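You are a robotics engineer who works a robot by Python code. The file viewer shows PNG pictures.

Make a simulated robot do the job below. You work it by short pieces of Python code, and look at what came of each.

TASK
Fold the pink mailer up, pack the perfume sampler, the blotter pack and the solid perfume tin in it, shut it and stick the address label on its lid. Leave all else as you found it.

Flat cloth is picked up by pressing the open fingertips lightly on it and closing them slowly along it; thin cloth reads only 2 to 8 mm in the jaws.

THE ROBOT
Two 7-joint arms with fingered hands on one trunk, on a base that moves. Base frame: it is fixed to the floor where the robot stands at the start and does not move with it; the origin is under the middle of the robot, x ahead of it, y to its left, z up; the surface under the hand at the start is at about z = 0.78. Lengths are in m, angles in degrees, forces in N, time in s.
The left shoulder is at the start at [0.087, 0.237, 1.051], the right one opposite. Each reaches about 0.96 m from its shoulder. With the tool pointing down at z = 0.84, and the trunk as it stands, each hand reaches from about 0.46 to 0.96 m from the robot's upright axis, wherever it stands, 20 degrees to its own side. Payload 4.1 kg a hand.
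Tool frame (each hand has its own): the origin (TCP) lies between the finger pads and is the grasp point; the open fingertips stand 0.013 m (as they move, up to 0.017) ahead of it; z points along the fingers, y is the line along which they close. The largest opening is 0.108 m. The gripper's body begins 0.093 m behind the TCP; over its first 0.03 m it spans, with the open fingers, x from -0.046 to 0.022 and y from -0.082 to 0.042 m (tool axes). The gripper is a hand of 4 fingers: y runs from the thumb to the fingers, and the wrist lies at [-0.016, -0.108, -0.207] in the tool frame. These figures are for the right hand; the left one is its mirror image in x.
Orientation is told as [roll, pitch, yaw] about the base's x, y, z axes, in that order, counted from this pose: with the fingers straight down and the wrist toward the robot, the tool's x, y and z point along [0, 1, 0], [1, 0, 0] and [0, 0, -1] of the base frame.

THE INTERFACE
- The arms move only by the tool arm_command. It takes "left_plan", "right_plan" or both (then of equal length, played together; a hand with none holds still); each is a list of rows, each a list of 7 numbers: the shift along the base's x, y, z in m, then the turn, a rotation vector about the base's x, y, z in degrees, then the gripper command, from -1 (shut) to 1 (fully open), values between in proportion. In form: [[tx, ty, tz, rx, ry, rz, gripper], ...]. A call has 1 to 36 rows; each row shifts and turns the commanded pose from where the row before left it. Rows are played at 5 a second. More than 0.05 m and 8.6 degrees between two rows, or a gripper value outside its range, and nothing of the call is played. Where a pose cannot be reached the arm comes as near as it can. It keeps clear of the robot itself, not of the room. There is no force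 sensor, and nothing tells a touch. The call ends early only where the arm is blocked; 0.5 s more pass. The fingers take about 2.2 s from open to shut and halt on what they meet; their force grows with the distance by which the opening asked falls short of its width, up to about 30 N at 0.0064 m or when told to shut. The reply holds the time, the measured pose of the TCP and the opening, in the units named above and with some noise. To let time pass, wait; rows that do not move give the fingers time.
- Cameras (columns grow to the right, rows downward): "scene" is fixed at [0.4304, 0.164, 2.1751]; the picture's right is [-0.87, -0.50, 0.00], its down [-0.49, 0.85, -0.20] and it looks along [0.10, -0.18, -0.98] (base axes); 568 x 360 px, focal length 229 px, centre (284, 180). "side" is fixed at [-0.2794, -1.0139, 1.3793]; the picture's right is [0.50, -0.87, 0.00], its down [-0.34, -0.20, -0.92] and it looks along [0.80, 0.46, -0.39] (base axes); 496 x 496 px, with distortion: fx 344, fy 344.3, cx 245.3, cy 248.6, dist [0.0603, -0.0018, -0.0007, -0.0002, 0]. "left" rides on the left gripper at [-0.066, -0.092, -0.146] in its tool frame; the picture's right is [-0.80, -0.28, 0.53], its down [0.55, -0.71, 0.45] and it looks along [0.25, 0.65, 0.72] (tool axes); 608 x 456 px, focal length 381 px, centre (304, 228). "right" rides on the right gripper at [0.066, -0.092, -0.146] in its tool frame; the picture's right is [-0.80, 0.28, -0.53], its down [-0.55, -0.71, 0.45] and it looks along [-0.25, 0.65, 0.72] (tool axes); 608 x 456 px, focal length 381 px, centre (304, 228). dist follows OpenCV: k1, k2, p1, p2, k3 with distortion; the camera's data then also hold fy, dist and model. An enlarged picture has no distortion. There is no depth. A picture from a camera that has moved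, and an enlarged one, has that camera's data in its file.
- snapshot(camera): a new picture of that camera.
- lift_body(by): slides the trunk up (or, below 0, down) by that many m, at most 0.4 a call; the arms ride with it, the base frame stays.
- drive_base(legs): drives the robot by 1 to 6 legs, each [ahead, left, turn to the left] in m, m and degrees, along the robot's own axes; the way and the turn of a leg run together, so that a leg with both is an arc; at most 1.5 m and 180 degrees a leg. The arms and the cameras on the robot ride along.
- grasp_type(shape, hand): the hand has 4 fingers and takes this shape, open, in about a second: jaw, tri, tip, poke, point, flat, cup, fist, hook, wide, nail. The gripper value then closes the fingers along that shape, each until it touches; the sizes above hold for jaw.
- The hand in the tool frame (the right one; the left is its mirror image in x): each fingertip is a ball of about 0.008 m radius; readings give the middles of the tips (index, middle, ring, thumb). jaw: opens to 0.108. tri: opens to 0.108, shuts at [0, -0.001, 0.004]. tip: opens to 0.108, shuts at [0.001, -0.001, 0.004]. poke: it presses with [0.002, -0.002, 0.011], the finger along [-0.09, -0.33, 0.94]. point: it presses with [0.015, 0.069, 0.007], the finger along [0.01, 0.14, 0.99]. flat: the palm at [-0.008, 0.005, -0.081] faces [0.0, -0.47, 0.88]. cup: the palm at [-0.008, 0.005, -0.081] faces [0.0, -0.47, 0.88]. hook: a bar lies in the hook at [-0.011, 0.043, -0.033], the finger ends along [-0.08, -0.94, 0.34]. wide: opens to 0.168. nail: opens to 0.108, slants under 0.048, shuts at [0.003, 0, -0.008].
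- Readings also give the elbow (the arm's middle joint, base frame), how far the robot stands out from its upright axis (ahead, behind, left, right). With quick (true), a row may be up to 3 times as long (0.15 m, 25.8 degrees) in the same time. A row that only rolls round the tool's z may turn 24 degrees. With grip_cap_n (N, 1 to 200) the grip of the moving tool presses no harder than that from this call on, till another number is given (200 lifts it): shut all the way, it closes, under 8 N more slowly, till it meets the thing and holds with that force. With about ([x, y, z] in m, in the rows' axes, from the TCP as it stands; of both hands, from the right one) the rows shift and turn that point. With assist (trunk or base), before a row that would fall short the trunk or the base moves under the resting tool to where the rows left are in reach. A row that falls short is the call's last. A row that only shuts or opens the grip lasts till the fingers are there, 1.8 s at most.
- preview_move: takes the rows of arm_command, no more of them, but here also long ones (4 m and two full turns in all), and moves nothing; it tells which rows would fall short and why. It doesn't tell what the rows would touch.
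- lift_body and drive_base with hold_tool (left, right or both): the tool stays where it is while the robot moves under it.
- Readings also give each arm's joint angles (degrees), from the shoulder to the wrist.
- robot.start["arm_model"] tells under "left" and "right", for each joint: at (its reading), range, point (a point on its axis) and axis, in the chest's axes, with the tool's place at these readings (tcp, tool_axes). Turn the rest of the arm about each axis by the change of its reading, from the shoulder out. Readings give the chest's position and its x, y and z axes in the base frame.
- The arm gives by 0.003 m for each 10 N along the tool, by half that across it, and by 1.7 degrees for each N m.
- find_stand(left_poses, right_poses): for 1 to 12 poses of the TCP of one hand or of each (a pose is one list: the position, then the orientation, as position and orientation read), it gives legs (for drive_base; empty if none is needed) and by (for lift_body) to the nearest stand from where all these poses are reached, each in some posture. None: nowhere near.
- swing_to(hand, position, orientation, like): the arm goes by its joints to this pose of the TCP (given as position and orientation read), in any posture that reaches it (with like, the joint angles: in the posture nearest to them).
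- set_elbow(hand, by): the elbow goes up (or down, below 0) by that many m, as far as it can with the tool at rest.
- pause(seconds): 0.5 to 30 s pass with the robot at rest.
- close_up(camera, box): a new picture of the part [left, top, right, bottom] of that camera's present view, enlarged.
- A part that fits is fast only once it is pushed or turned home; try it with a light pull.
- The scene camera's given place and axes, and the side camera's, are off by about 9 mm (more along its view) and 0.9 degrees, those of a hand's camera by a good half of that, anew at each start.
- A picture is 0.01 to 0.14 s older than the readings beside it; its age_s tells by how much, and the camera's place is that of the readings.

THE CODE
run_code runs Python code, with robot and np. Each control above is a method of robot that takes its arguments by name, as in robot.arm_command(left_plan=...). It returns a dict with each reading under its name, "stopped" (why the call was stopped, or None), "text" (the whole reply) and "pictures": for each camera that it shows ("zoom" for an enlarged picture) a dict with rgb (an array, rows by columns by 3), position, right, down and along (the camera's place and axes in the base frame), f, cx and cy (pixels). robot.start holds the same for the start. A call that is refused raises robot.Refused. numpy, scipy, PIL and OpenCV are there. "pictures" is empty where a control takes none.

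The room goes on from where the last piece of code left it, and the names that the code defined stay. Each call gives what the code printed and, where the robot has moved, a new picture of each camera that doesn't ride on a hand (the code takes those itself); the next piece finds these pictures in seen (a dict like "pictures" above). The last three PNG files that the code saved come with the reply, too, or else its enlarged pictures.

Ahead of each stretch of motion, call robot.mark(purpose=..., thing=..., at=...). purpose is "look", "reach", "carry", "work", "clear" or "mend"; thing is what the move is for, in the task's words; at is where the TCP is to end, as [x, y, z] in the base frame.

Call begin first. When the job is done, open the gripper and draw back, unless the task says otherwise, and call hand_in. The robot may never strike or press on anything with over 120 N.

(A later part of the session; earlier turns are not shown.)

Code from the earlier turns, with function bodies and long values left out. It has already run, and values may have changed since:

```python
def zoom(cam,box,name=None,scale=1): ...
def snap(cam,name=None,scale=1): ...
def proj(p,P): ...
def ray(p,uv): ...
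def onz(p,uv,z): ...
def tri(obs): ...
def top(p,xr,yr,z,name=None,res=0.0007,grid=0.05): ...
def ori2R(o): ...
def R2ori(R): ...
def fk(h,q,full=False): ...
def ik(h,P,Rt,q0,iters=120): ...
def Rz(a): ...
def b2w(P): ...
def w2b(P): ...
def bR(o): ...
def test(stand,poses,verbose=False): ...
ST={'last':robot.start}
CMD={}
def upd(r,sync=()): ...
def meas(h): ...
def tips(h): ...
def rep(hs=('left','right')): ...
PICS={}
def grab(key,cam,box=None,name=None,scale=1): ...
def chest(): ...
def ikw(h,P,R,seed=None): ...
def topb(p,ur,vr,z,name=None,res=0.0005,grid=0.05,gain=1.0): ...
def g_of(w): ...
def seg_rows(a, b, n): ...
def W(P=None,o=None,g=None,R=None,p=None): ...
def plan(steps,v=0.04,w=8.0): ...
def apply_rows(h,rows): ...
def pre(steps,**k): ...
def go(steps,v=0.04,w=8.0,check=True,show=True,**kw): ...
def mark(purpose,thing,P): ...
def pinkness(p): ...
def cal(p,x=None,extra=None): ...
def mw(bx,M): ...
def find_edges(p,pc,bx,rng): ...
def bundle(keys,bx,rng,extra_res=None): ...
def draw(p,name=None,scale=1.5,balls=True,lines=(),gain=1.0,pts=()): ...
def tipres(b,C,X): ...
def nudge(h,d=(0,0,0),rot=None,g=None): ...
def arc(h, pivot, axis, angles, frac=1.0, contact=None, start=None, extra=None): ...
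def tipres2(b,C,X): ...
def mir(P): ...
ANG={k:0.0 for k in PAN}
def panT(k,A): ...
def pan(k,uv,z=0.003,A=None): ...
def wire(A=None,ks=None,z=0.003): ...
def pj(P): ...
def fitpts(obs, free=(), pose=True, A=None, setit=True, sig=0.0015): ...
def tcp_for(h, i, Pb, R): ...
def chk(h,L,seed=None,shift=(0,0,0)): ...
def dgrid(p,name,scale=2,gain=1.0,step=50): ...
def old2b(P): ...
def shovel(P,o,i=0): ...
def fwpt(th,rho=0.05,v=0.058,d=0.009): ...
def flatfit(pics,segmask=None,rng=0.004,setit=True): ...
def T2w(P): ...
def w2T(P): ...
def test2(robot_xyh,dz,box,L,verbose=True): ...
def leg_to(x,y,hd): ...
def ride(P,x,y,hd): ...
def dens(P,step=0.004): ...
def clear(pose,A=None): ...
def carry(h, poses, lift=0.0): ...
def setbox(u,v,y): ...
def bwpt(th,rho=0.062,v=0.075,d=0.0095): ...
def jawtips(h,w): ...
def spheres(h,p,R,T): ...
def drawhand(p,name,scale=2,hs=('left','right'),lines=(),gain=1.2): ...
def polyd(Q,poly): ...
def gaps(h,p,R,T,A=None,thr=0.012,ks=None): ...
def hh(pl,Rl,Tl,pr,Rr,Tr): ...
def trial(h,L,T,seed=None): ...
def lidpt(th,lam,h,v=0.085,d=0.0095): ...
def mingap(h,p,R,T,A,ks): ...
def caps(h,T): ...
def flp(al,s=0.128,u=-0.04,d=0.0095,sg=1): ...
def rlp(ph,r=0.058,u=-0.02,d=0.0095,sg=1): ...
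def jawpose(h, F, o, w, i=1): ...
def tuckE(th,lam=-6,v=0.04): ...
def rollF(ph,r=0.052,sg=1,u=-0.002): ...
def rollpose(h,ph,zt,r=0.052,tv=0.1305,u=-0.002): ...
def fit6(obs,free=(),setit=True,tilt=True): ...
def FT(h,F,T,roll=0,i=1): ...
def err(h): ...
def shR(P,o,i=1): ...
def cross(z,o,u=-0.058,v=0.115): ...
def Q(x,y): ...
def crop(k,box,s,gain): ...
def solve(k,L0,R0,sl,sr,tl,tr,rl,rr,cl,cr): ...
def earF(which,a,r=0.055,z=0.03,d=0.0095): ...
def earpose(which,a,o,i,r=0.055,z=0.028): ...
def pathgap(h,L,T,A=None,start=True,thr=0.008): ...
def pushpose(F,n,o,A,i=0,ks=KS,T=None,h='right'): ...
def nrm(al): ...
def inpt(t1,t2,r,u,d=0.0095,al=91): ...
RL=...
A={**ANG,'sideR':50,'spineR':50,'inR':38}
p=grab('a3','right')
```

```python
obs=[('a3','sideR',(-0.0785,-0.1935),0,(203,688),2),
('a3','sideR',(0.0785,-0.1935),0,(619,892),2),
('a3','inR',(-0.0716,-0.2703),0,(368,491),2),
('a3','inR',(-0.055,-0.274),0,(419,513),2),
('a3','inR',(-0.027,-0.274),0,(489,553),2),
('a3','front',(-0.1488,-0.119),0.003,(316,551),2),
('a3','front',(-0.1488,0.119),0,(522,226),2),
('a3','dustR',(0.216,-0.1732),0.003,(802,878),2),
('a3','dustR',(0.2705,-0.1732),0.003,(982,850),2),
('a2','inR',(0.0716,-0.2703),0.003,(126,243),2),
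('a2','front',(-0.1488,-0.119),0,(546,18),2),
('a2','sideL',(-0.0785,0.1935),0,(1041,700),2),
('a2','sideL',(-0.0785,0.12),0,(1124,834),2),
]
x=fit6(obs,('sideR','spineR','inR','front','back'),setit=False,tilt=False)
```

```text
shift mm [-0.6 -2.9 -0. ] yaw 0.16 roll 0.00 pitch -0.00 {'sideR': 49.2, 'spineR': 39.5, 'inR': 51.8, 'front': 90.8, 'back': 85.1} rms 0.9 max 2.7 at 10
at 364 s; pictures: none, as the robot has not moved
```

```python
x=fit6(obs,('sideR','spineR','inR','front','back'),setit=True,tilt=False)
def stage(al,t1,t2,r,Tv,Tz,d=0.0095):
    F,n,A=inpt(t1,t2,r,-0.001,d,al); P,o,w=FT('right',F,[-0.006,Tv,Tz]); o=[0,o[1],90]; P=jawpose('right',F,o,w)
    return P,o,w,A,F
ST_=[(49,45,46,0.066,-0.197,0.062,0.028),(52,45,46,0.062,-0.178,0.05,0.018),(70,45,46,0.056,-0.156,0.052,0.012),(90,47,48,0.052,-0.131,0.05,0.0095),(90,58,57,0.052,-0.131,0.045,0.0095),(90,70,68,0.052,-0.131,0.036,0.0095),(90,78,77,0.054,-0.131,0.028,0.0095),(90,80,85,0.055,-0.131,0.023,0.0095),(90,80,98,0.055,-0.131,0.021,0.0095)]
q=ST['last']['right_joint angles']; LL=[]
for s in ST_:
    P,o,w,A,F=stage(*s); LL.append((P,o,w,A))
    q,ep,er,mg=ikw('right',b2w(P),bR(o),q)
    print(np.round(P,3),np.round(o),'w %.3f'%w,'F',np.round(F,3),'q',np.round(q).astype(int),'mg %d'%mg,'!!' if ep>0.002 else '',gaps('right',b2w(P),bR(o),jawtips('right',w),A),hh(*meas('left'),ST['last']['left_fingertips'],b2w(P),bR(o),jawtips('right',w)))
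```

```text
shift mm [-0.6 -2.9 -0. ] yaw 0.16 roll 0.00 pitch -0.00 {'sideR': 49.2, 'spineR': 39.5, 'inR': 51.8, 'front': 90.8, 'back': 85.1} rms 0.9 max 2.7 at 10
[-0.011 -0.168  0.097] [  0. -48.  90.] w 0.075 F [-0.001 -0.134  0.128] q [ 43  22 -38  53 -48  66  82] mg 45  {} f1-f1 140
[-0.011 -0.154  0.086] [  0. -53.  90.] w 0.071 F [-0.001 -0.125  0.118] q [ 45  23 -49  50 -31  64  72] mg 45  {'sideR': 'th 7', 'spineR': 'th 7', 'inR': 'f0 8', 'FLASK': 'wrist 37'} f1-f1 129
[-0.011 -0.126  0.082] [  0. -42.  90.] w 0.068 F [-0.001 -0.092  0.107] q [ 51  26 -59  56 -32  54  78] mg 49  {'sideR': 'th 8', 'inR': 'f0 2'} f1-f1 95
[-0.011 -0.098  0.07 ] [  0. -28.  90.] w 0.062 F [-0.001 -0.061  0.085] q [ 59  26 -70  57 -39  46  90] mg 49  {'feR': 'th 1', 'beR': 'th 8', 'sideR': 'th 2', 'inR': 'f0 -0'} f1-f1 63
[-0.011 -0.097  0.058] [  0. -18.  90.] w 0.056 F [-0.001 -0.062  0.065] q [ 65  26 -77  57 -44  45  99] mg 49  {'feR': 'th 1', 'beR': 'th 8', 'sideR': 'th 2', 'inR': 'f0 -0'} f1-f1 57
[-0.011 -0.101  0.044] [  0. -10.  90.] w 0.045 F [-0.001 -0.07   0.045] q [ 68  25 -81  55 -51  46 106] mg 47  {'feR': 'th 1', 'beR': 'th 8', 'sideR': 'th 2', 'inR': 'f0 -0'} f1-f1 56
[-0.011 -0.106  0.033] [ 0. -5. 90.] w 0.034 F [-0.001 -0.081  0.031] q [ 69  24 -81  53 -56  47 110] mg 46  {'feR': 'th 0', 'beR': 'th 8', 'sideR': 'th 2', 'inR': 'f0 -0'} f1-f1 60
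[-0.011 -0.109  0.028] [ 0. -5. 90.] w 0.025 F [-0.001 -0.089  0.025] q [ 69  24 -81  53 -57  48 110] mg 46  {'feR': 'th 0', 'beR': 'th 8', 'sideR': 'th 1', 'inR': 'f0 -0', 'TABLE': 'th 15'} f1-f1 66
[-0.011 -0.115  0.025] [ 0. -3. 90.] w 0.012 F [-0.001 -0.101  0.021] q [ 69  24 -81  52 -58  49 111] mg 46  {'floor': 'f0 10', 'feR': 'th -0', 'beR': 'th 9', 'sideR': 'th 1', 'inR': 'f0 -0', 'TABLE': 'th 13'} f2-f1 74
at 364 s; pictures: none, as the robot has not moved
```

```python
def ft2(F,T):
    P,o,w=FT('right',[-0.001,F[0],F[1]],[-0.006,T[0],T[1]]); o=[0,o[1],90]; return jawpose('right',[-0.001,F[0],F[1]],o,w),o,w
pre_=[(ft2((-0.098,0.130),(-0.194,0.066)),dict(sideR=49)),(ft2((-0.088,0.120),(-0.172,0.05)),dict(sideR=54)),(ft2((-0.076,0.106),(-0.152,0.05)),dict(sideR=73))]
for (P,o,w),A in pre_: print(np.round(P,3),np.round(o),round(w,3),gaps('right',b2w(P),bR(o),jawtips('right',w),A))
print(pathgap('right',[pre_[0][0]],jawtips('right',0.104)))
steps=[{'right':W(P,o,g_of(w)),'v':0.035 if i==0 else 0.012} for i,((P,o,w),A) in enumerate(pre_)]
steps+=[{'right':W(P,o,g_of(w)),'v':0.012,'n':2} for P,o,w,A in LL[3:6]]
mark('work','right inner side panel',LL[5][0])
go(steps,grip_cap_n=20)
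print(np.round(w2b(tips('right')),4)); rep(('left',))
ANG.update(sideR=90,spineR=68,inR=70)
p=grab('a2','left'); draw(p,'b.png',1.6,lines=wire(ks=['sideR','spineR','inR','floor']),gain=1.8)
p=grab('a3','right'); draw(p,'c.png',1.6,lines=wire(ks=['sideR','spineR','inR','front']),gain=1.4)
```

```text
[-0.011 -0.148  0.1  ] [  0. -35.  90.] 0.1 {}
[-0.011 -0.132  0.087] [  0. -41.  90.] 0.094 {'sideR': 'th 5', 'spineR': 'th 5', 'inR': 'f0 9'}
[-0.011 -0.116  0.08 ] [  0. -37.  90.] 0.079 {'sideR': 'th 8', 'inR': 'f0 0'}
{}
t 367.1 stopped None
right box [-0.0109 -0.1034  0.0462] ori [ 0.1 -9.8 89.5] err mm [ 0.1 -2.3  2.5] w 0.0594 q [  52.   12.  -31.   53. -102.   71.  113.] elbow [-0.27 -0.43  0.2 ]
[[-0.0192 -0.0776  0.0488]
 [-0.0007 -0.0761  0.0479]
 [ 0.0162 -0.0722  0.052 ]
 [-0.0074 -0.1418  0.0351]]
t 367.1 stopped None
left box [-0.0098  0.0439  0.017 ] ori [  0.1  -3.9 -90.5] err mm [ 1.6 -2.6  9. ] w 0.0001 q [  72.   53. -108.   65.  -19.   48.   74.] elbow [-0.27  0.28  0.38]
at 368 s; pictures: scene, side, b.png, c.png
```

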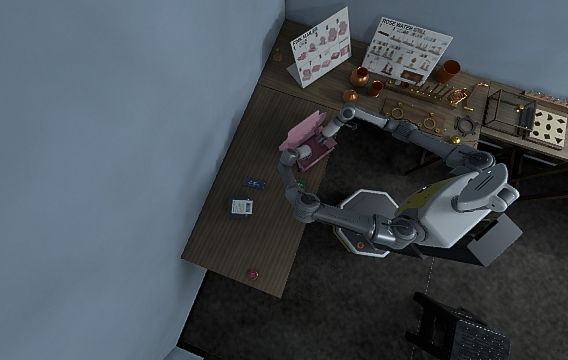

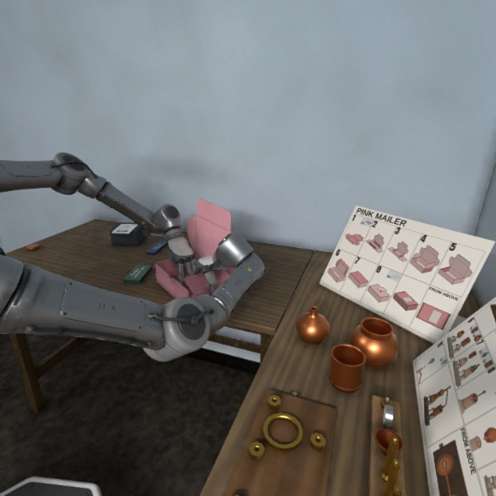

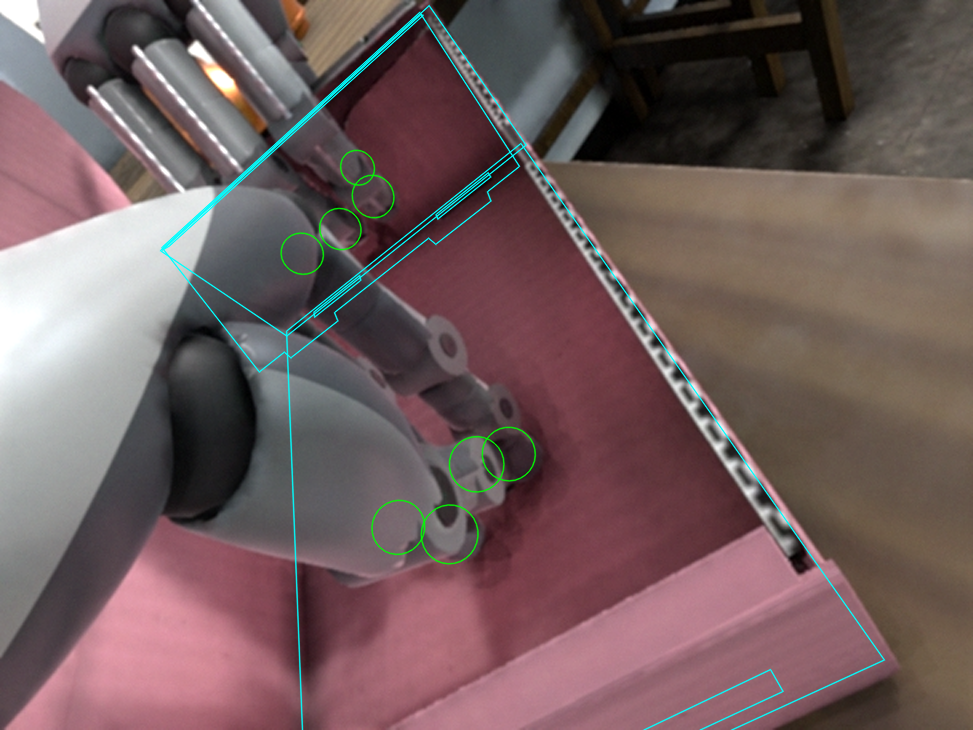

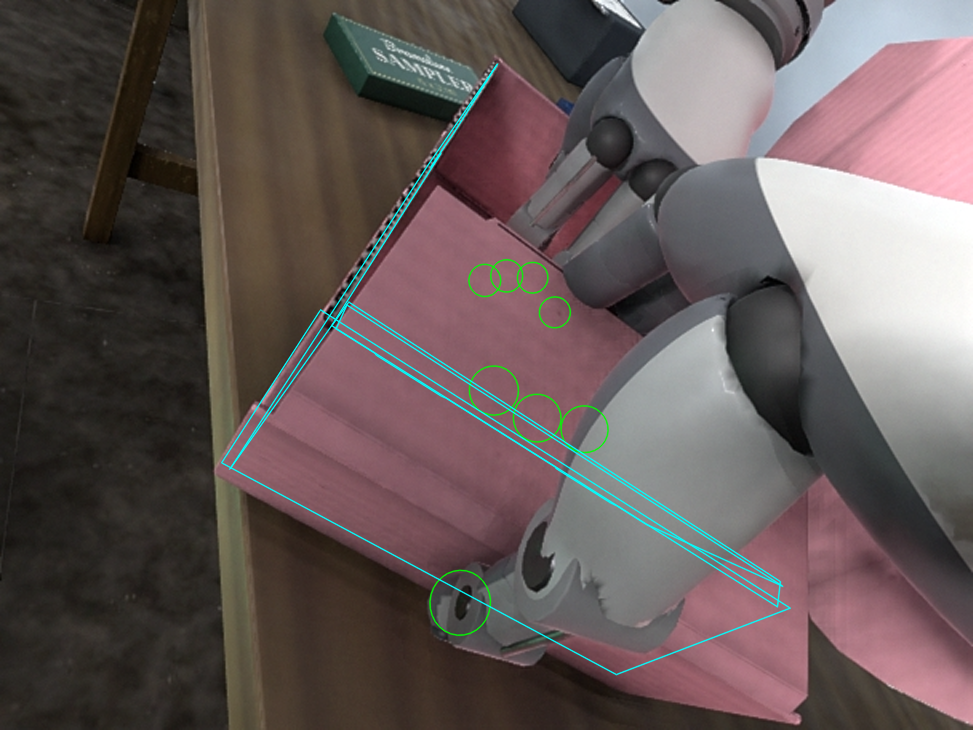

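```python
obs=[('a3','sideR',(-0.0785,-0.1935),0,(253,404),1.6),
('a3','sideR',(0.0785,-0.1935),0,(799,723),1.6),
('a3','inR',(-0.0716,-0.2703),0,(437,187),1.6),
('a3','inR',(-0.055,-0.274),0,(500,219),1.6),
('a3','sideR',(-0.0785,-0.12),0,(217,470),1.6),
('a3','front',(-0.1488,0.119),0,(498,60),1.6),
('a2','sideL',(-0.0785,0.1935),0,(1041,700),2),
('a2','sideL',(-0.0785,0.12),0,(1124,834),2),
]
ANG.update(sideR=70,spineR=45,inR=50)
x=fit6(obs,('sideR','spineR','inR'),setit=False,tilt=False)
A={**ANG,'sideR':x[6],'spineR':x[7],'inR':x[8]}
print(gaps('right',*meas('right'),ST['last']['right_fingertips'],A))
print(pan('inR',[(0,-0.201),(0,-0.2703)],0,A),pan('sideR',[(0,-0.1935)],0,A))
p=grab('a1','side',[150,210,270,330]); draw(p,'a.png',1.5,lines=wire(A,ks=['sideR','spineR','inR']),gain=1.3)
draw(PICS['a3'],'c.png',1.6,lines=wire(A,ks=['sideR','spineR','inR','front']),gain=1.4)
draw(PICS['a2'],'b.png',1.6,lines=wire(A,ks=['sideR','spineR','inR','front']),gain=1.8)
```

```text
shift mm [ 0.4 -0.   0. ] yaw -0.22 roll 0.00 pitch 0.00 {'sideR': 69.1, 'spineR': -49.3, 'inR': 135.7} rms 0.7 max 2.0 at 5
{'feR': 'th 12', 'sideR': 'th -1', 'spineR': 'th -7', 'inR': 'th -7'}
[[ 0.     -0.1531  0.0737]
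 [ 0.     -0.0904  0.1022]] [[ 0.     -0.1469  0.0692]]
at 368 s; pictures: a.png, c.png, b.png
```

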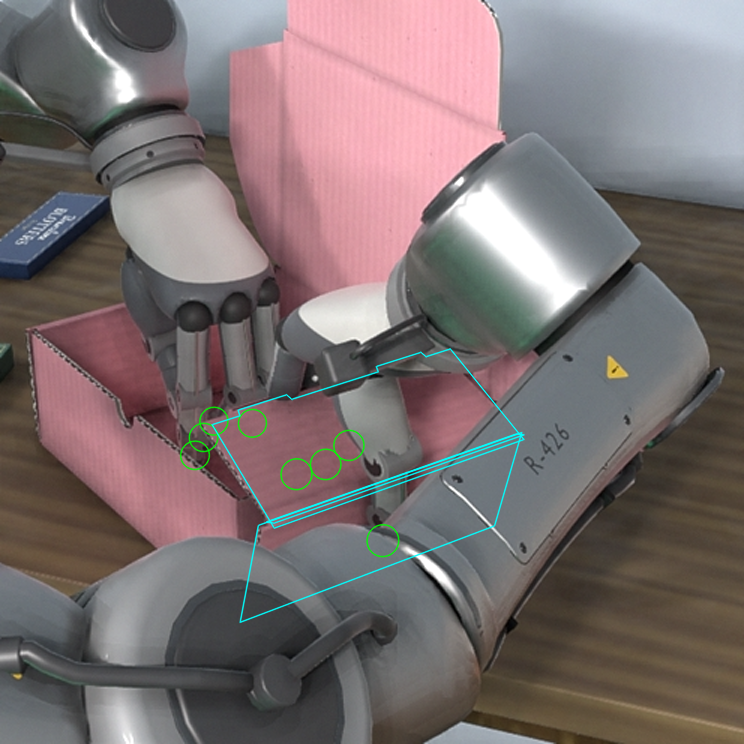

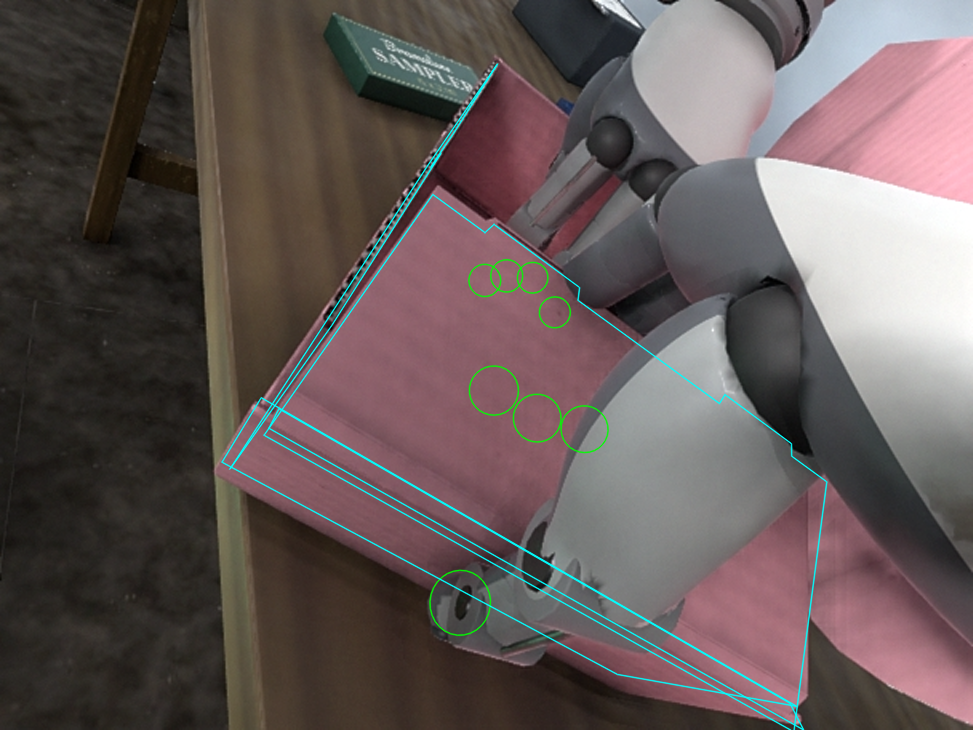

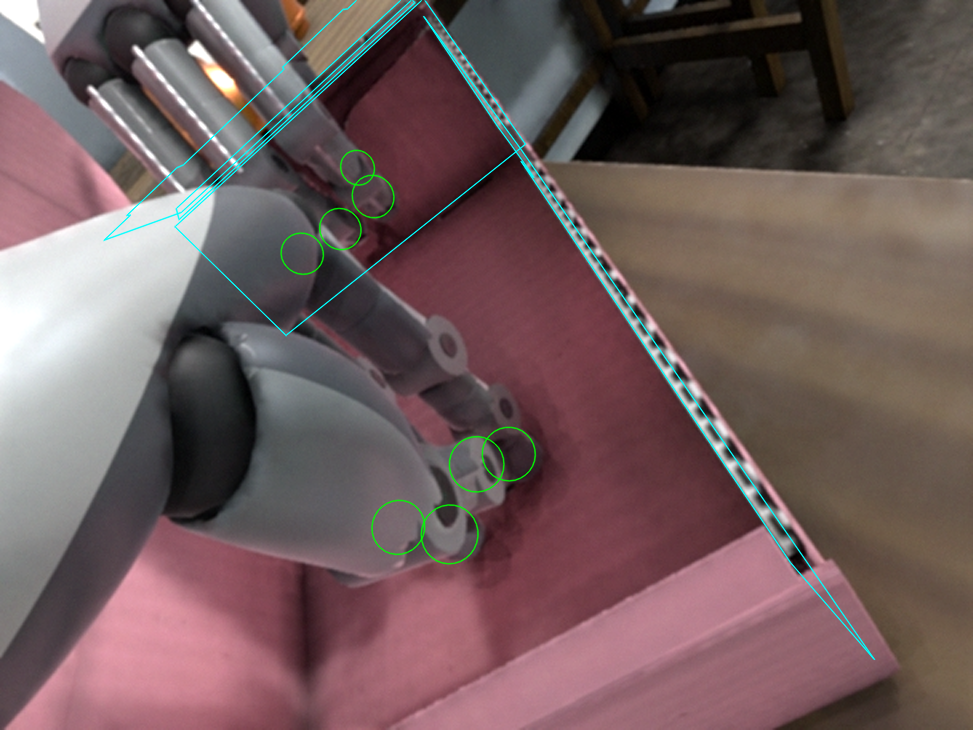

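```python
ANG.update(sideR=69,spineR=50,inR=52)
L1=[ft2((-0.058,0.062),(-0.143,0.040)),ft2((-0.052,0.09),(-0.146,0.048)),ft2((-0.060,0.117),(-0.146,0.053)),ft2((-0.064,0.110),(-0.130,0.053))]
for (P,o,w),al in zip(L1,(69,69,72,90)): print(np.round(P,3),np.round(o),round(w,3),gaps('right',b2w(P),bR(o),jawtips('right',w),dict(sideR=al,spineR=45,inR=47)),hh(*meas('left'),ST['last']['left_fingertips'],b2w(P),bR(o),jawtips('right',w)))
mark('mend','right inner side panel',L1[-1][0])
go([{'right':W(P,o,g_of(w)),'v':0.012,'n':3} for P,o,w in L1],grip_cap_n=20)
print(np.round(w2b(tips('right')),4))
ANG.update(sideR=90,spineR=45,inR=47)
p=grab('a2','left'); draw(p,'b.png',1.6,lines=wire(ks=['sideR','spineR','inR']),gain=1.8)
p=grab('a3','right'); draw(p,'c.png',1.6,lines=wire(ks=['sideR','spineR','inR','front']),gain=1.4)
```

```text
[-0.011 -0.101  0.054] [  0. -16.  90.] 0.072 {'sideR': 'th -1', 'spineR': 'th 2', 'inR': 'f0 -1'} f1-f1 56
[-0.011 -0.101  0.072] [  0. -25.  90.] 0.088 {'sideR': 'th -1', 'spineR': 'th 2', 'inR': 'f0 8'} f1-f1 54
[-0.011 -0.105  0.087] [  0. -38.  90.] 0.092 {'sideR': 'th -0', 'spineR': 'th 6'} f1-f1 65
[-0.011 -0.099  0.084] [  0. -42.  90.] 0.071 {'feR': 'th -0', 'beR': 'th 7', 'sideR': 'th 1'} f1-f1 67
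t 370.4 stopped None
right box [-0.0117 -0.1005  0.0848] ori [  0.  -41.7  89.9] err mm [-0.7 -1.3  1.1] w 0.0694 q [ 42.   7. -15.  50. -82.  72.  91.] elbow [-0.31 -0.42  0.15]
[[-0.0201 -0.0654  0.1108]
 [-0.0016 -0.0659  0.1107]
 [ 0.0148 -0.0685  0.114 ]
 [-0.0075 -0.133   0.0535]]
at 371 s; pictures: scene, side, b.png, c.png
```

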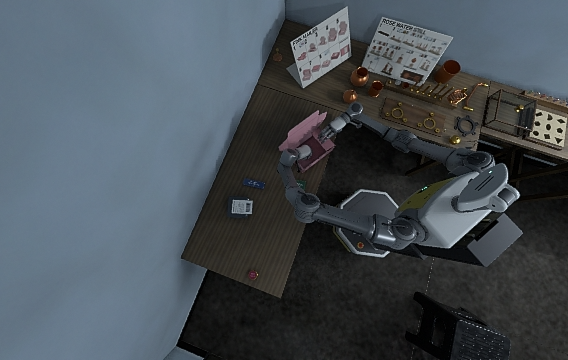

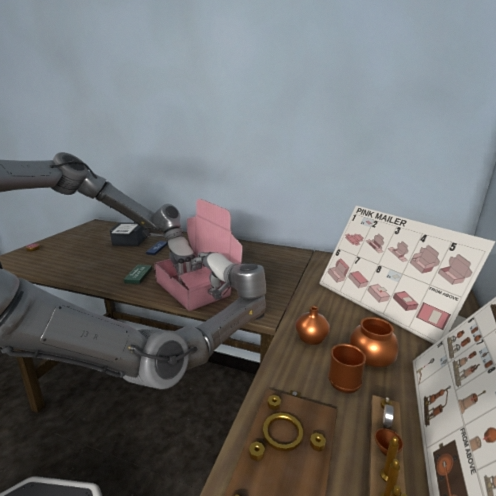

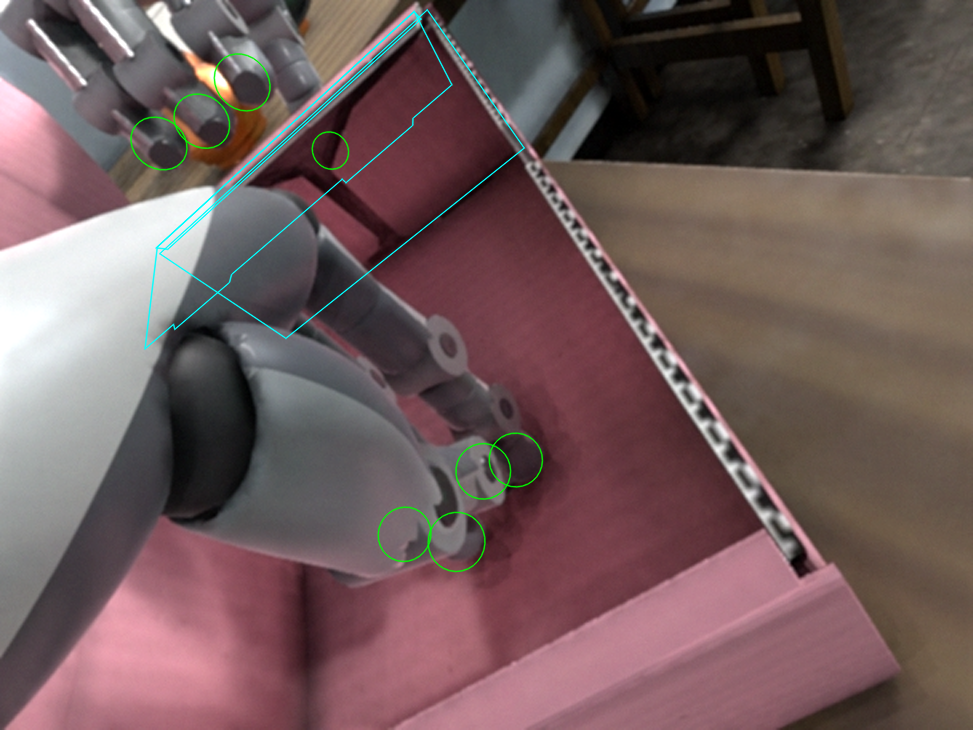

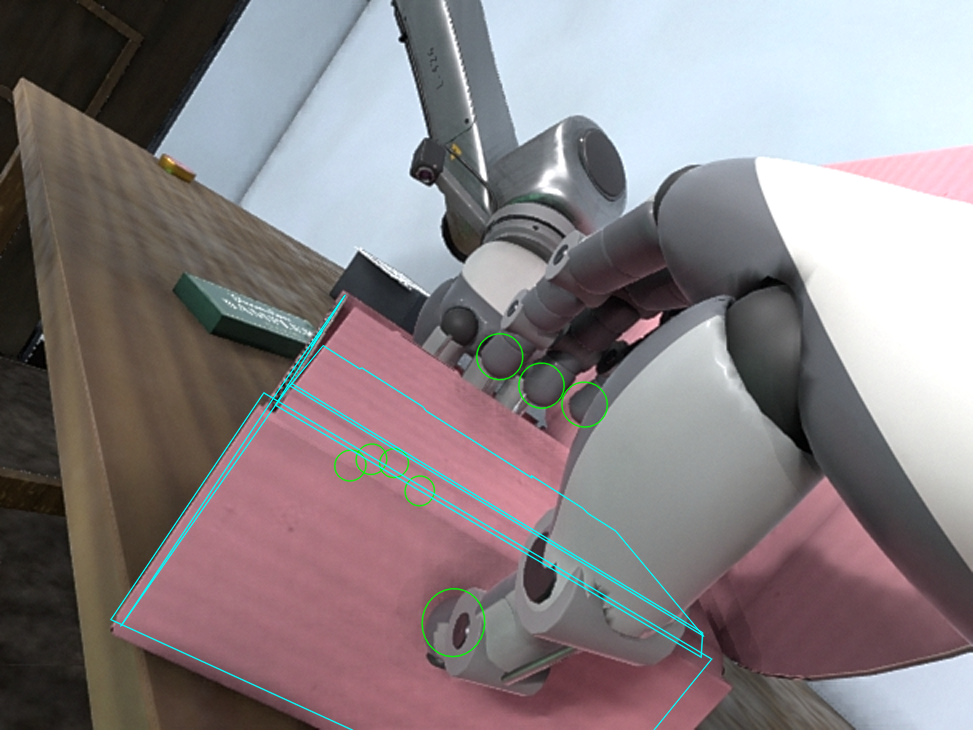

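```python
ST_=[(89,45,45,0.046,-0.130,0.052,0.0095),(89,57,55,0.047,-0.130,0.047,0.0095),(89,69,66,0.050,-0.130,0.038,0.0095),(89,78,76,0.054,-0.130,0.029,0.0095)]
LL=[stage(*s) for s in ST_]
for P,o,w,A,F in LL: print(np.round(P,3),np.round(o),'w %.3f'%w,'F',np.round(F,3))
mark('work','right inner side panel',LL[-1][0])
go([{'right':W(P,o,g_of(w)),'v':0.01,'n':2} for P,o,w,A,F in LL],grip_cap_n=20)
print(np.round(w2b(tips('right')),4))
ANG.update(sideR=89,spineR=78,inR=76)
p=grab('a2','left',[200,0,400,200]); draw(p,'b.png',1.8,lines=wire(ks=['sideR','spineR','inR','floor']),gain=2.0)
p=grab('a3','right'); draw(p,'c.png',1.6,lines=wire(ks=['sideR','spineR','inR','front']),gain=1.4)
```

```text
[-0.011 -0.102  0.074] [  0. -34.  90.] w 0.055 F [-0.001 -0.07   0.09 ]
[-0.011 -0.1    0.062] [  0. -22.  90.] w 0.051 F [-0.001 -0.067  0.071]
[-0.011 -0.101  0.047] [  0. -12.  90.] w 0.043 F [-0.001 -0.071  0.049]
[-0.011 -0.105  0.034] [ 0. -6. 90.] w 0.033 F [-0.001 -0.08   0.032]
t 372.9 stopped None
right box [-0.0116 -0.107   0.0343] ori [ 0.1 -5.9 89.9] err mm [-0.6 -1.9  0.2] w 0.0332 q [  53.   12.  -32.   52. -104.   72.  114.] elbow [-0.27 -0.43  0.21]
[[-0.0209 -0.0849  0.0321]
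 [-0.0015 -0.084   0.0322]
 [ 0.0152 -0.0857  0.0347]
 [-0.011  -0.1297  0.0295]]
at 373 s; pictures: scene, side, b.png, c.png
```

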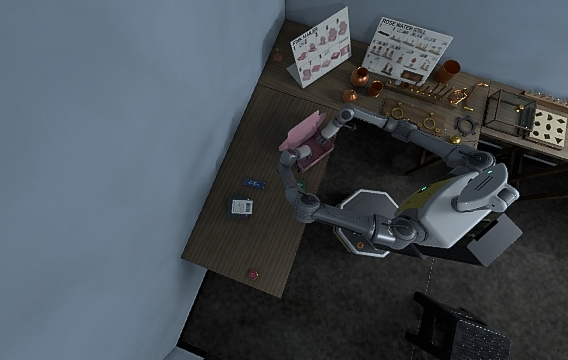

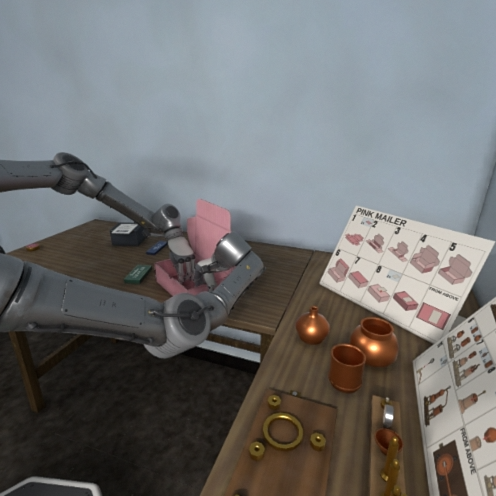

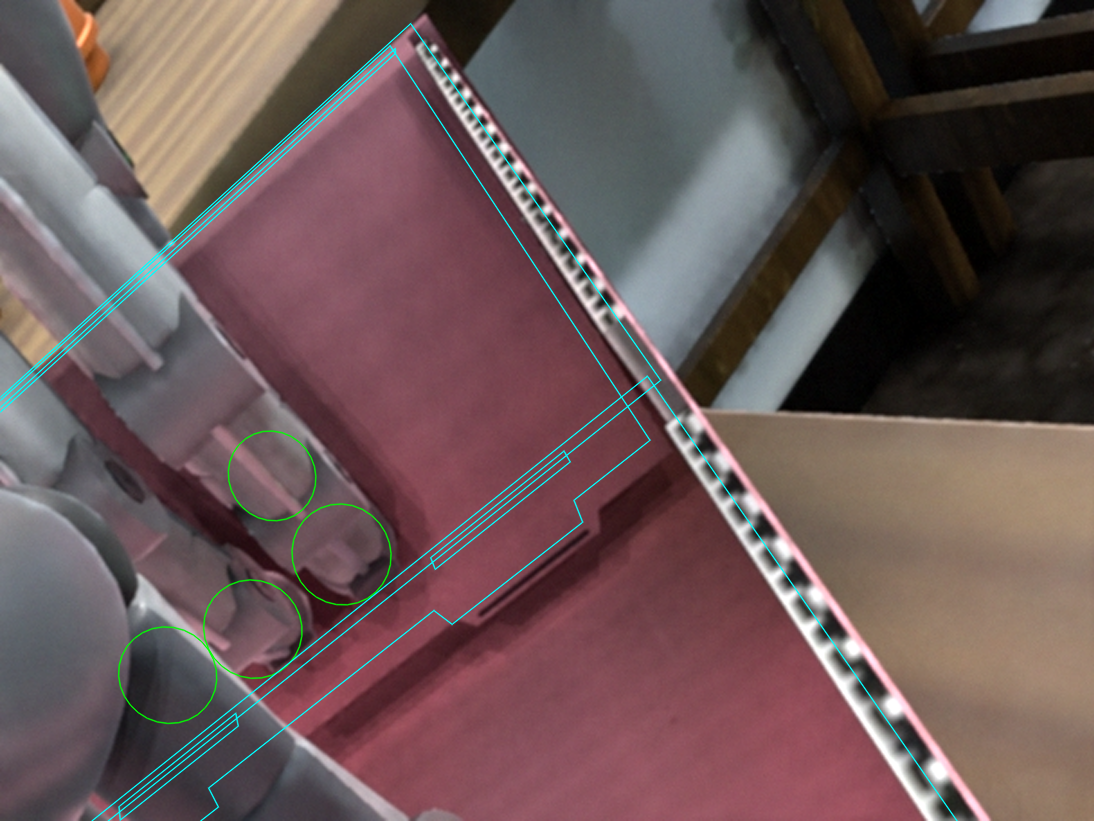

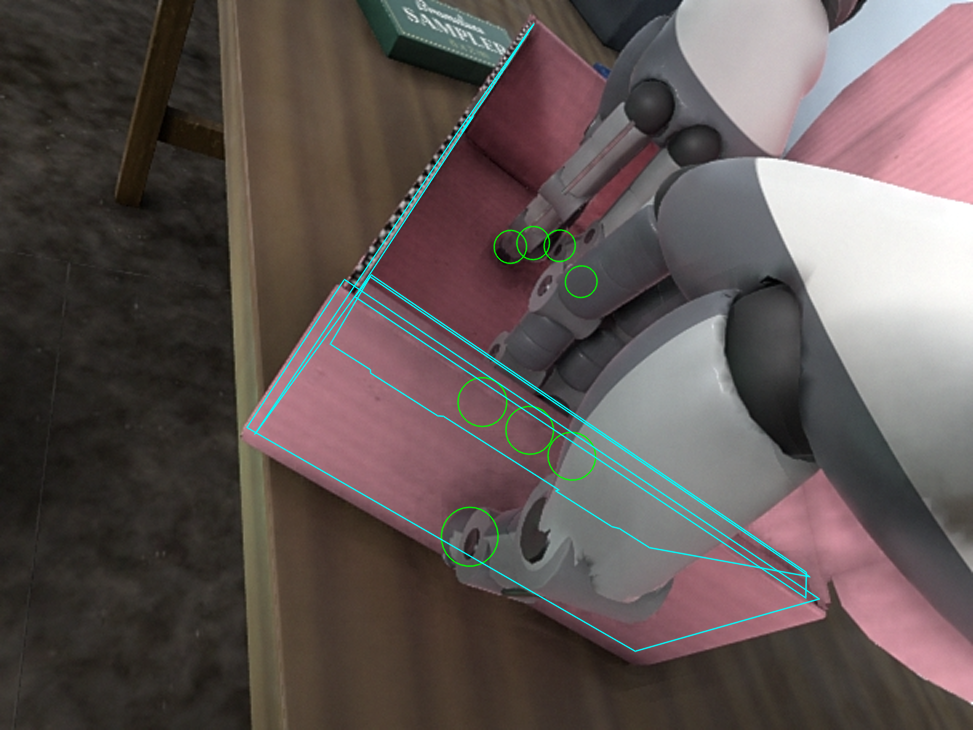

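```python
mark('work','right inner side panel',[-0.011,-0.1155,0.021])
go([{'right':W([-0.011,-0.109,0.026],[0,-4,90],g_of(0.024)),'n':3},{'right':W([-0.011,-0.1145,0.0225],[0,-3,90],g_of(0.012)),'n':3},{'right':W([-0.011,-0.1155,0.021],[0,-3,90],-1),'n':3}],grip_cap_n=25)
print(np.round(w2b(tips('right')),4)); rep(('left',))
ANG.update(sideR=90,spineR=85,inR=95)
p=grab('a2','left',[200,0,400,200]); draw(p,'b.png',1.8,lines=wire(ks=['sideR','spineR','inR','floor']),gain=2.0)
p=grab('a4','left',[225,85,345,175]); draw(p,'a.png',1.8,balls=False,gain=2.4)
p=grab('a3','right',[120,120,300,300]); draw(p,'c.png',1.6,balls=False,gain=1.4)
```

```text
t 375.6 stopped None
right box [-0.0092 -0.1119  0.0288] ori [-0.3 -3.8 90. ] err mm [1.8 3.6 7.8] w 0.0226 q [  53.   12.  -33.   52. -105.   72.  114.] elbow [-0.27 -0.43  0.21]
[[-0.0188 -0.0943  0.0256]
 [ 0.0014 -0.0939  0.0277]
 [ 0.0176 -0.0953  0.0307]
 [-0.0091 -0.1279  0.0255]]
t 375.6 stopped None
left box [-0.0117  0.0462  0.016 ] ori [  0.2  -3.9 -90.5] err mm [-0.3 -0.4  8. ] w 0.0001 q [  72.   53. -108.   65.  -19.   48.   74.] elbow [-0.27  0.28  0.38]
at 376 s; pictures: scene, side, b.png, a.png, c.png
```

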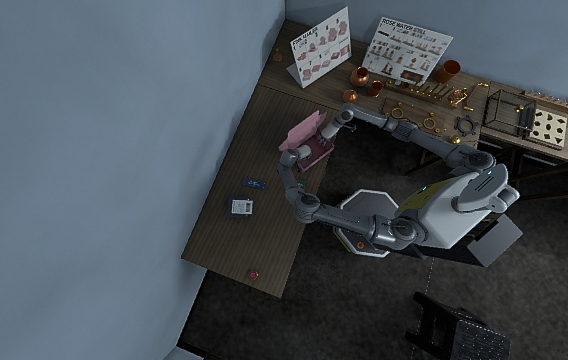

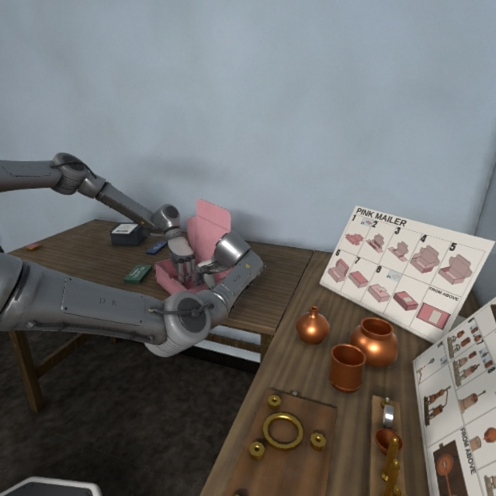

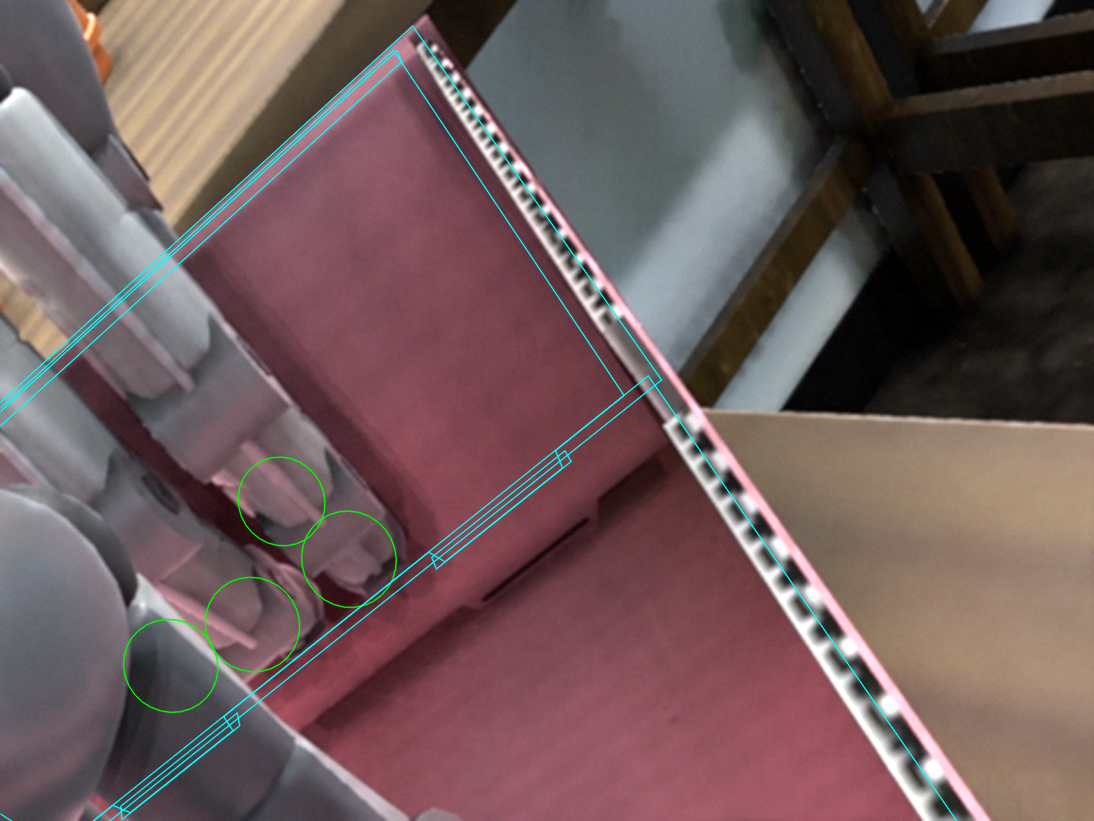

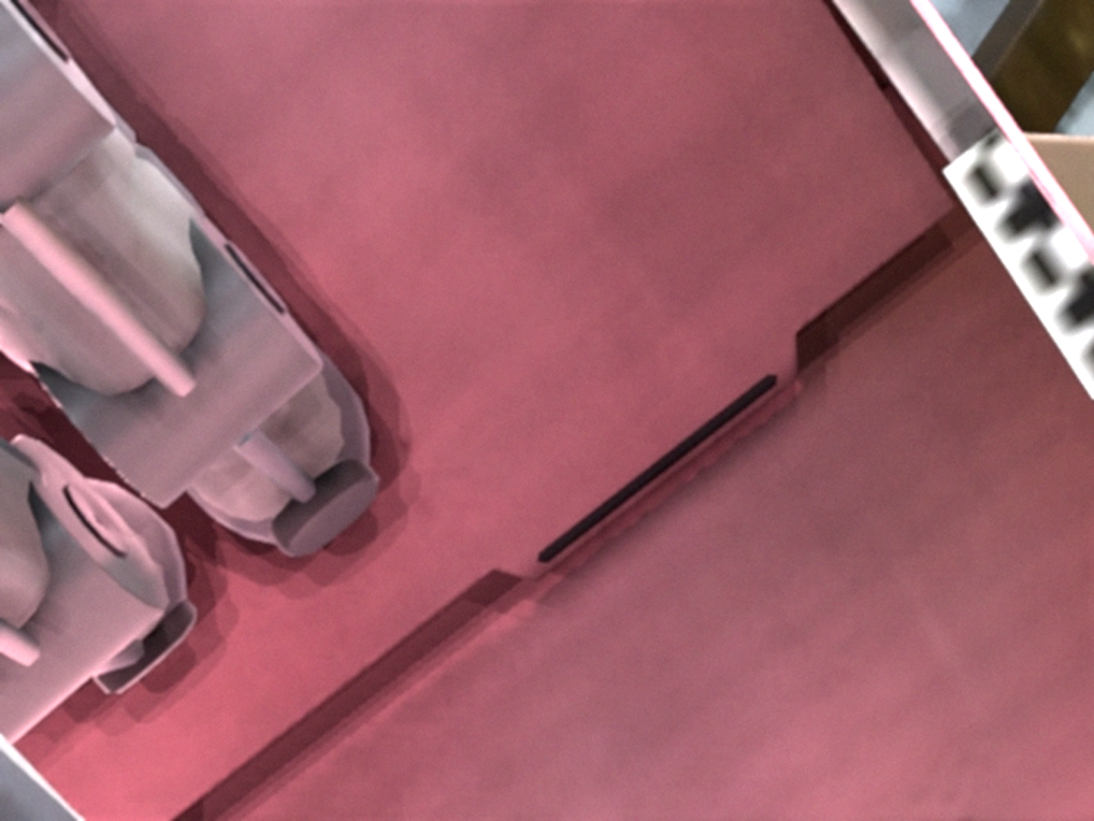

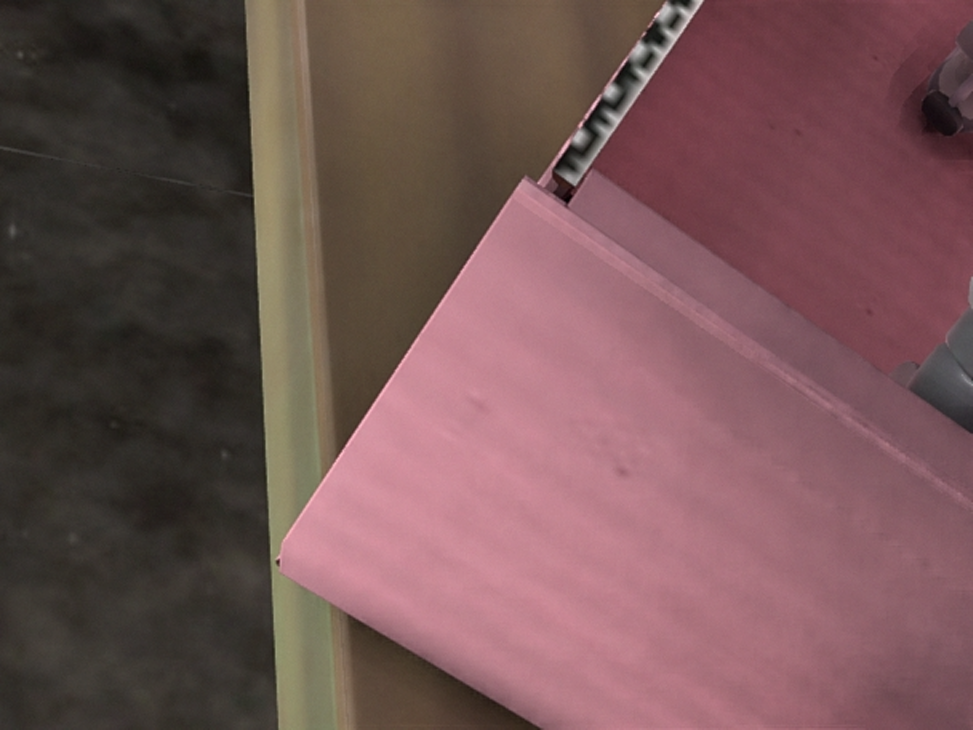

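```python
mark('work','right inner side panel',[-0.011,-0.116,0.031])
go([{'right':W([-0.011,-0.1145,0.030],[0,-6,90],-1),'n':2},{'right':W([-0.011,-0.116,0.031],[0,-11,90],-1),'n':3}],grip_cap_n=200)
print(np.round(w2b(tips('right')),4)); rep(('left',))
p=grab('a2','left',[200,0,400,200]); draw(p,'b.png',1.8,lines=wire(ks=['sideR','spineR','inR','floor']),gain=2.0)
p=grab('a3','right'); draw(p,'c.png',1.6,balls=False,gain=1.4)
```

```text
t 377.1 stopped None
right box [-0.0127 -0.1174  0.03  ] ori [  0.2 -10.9  90.1] err mm [-1.7 -1.4 -1. ] w 0.01 q [  50.   13.  -30.   52. -100.   71.  110.] elbow [-0.28 -0.44  0.19]
[[-0.0173 -0.107   0.029 ]
 [-0.0013 -0.1075  0.0288]
 [ 0.0148 -0.1065  0.0324]
 [-0.0137 -0.1258  0.0262]]
t 377.1 stopped None
left box [-0.0115  0.0463  0.0159] ori [  0.1  -3.8 -90.6] err mm [-0.1 -0.2  7.9] w 0.0001 q [  72.   53. -108.   65.  -19.   48.   74.] elbow [-0.27  0.28  0.38]
at 377 s; pictures: scene, side, b.png, c.png
```

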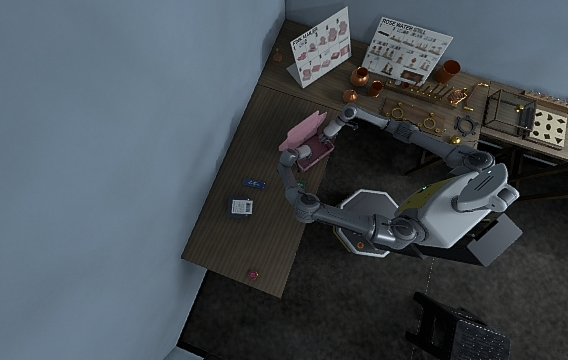

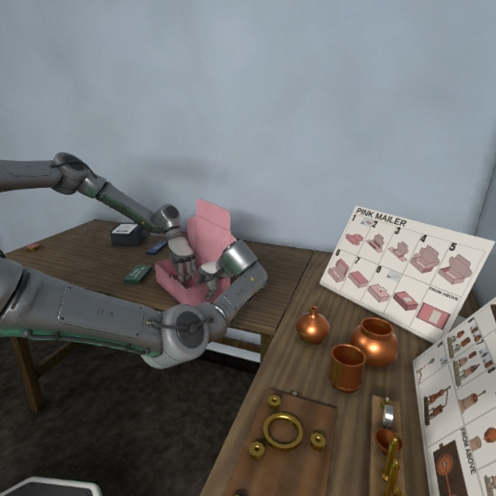

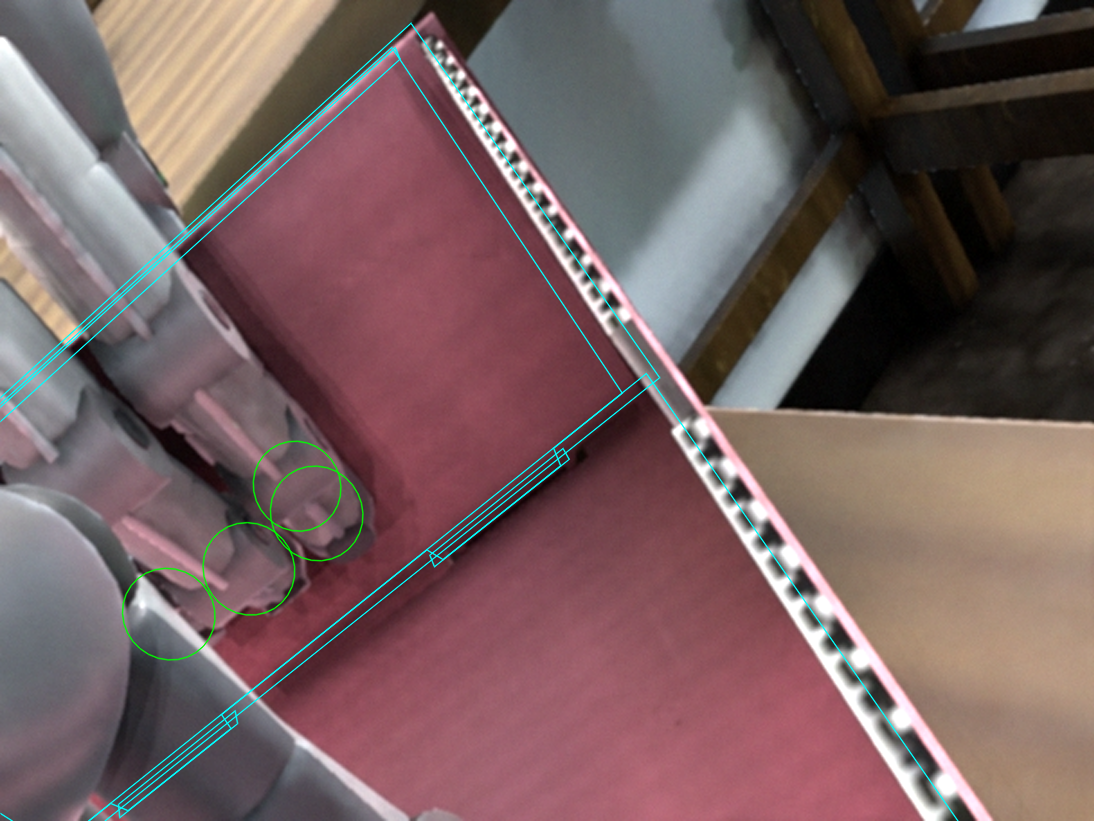

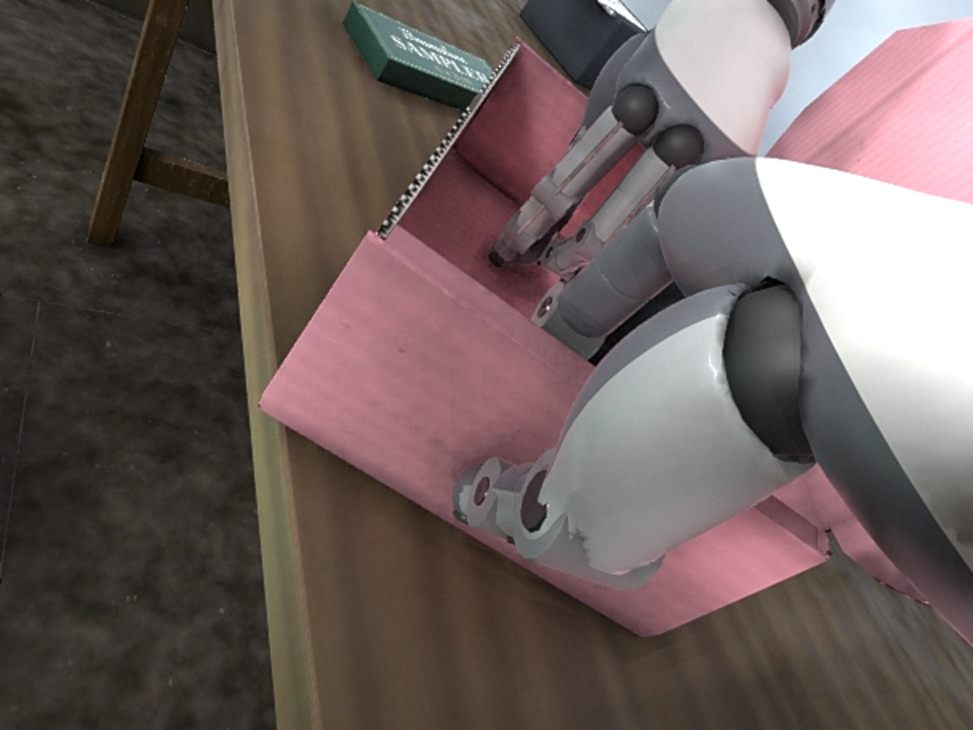

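```python
p=grab('a4','left',[255,60,335,120]); draw(p,'a.png',1.8,balls=False,gain=3.0)
p=grab('a3','right',[190,110,300,200]); draw(p,'c.png',1.6,balls=False,gain=1.4)
p=grab('a1','side',[170,240,250,320]); draw(p,'b.png',1.5,balls=False,gain=1.3)
```

```text
at 377 s; pictures: a.png, c.png, b.png
```

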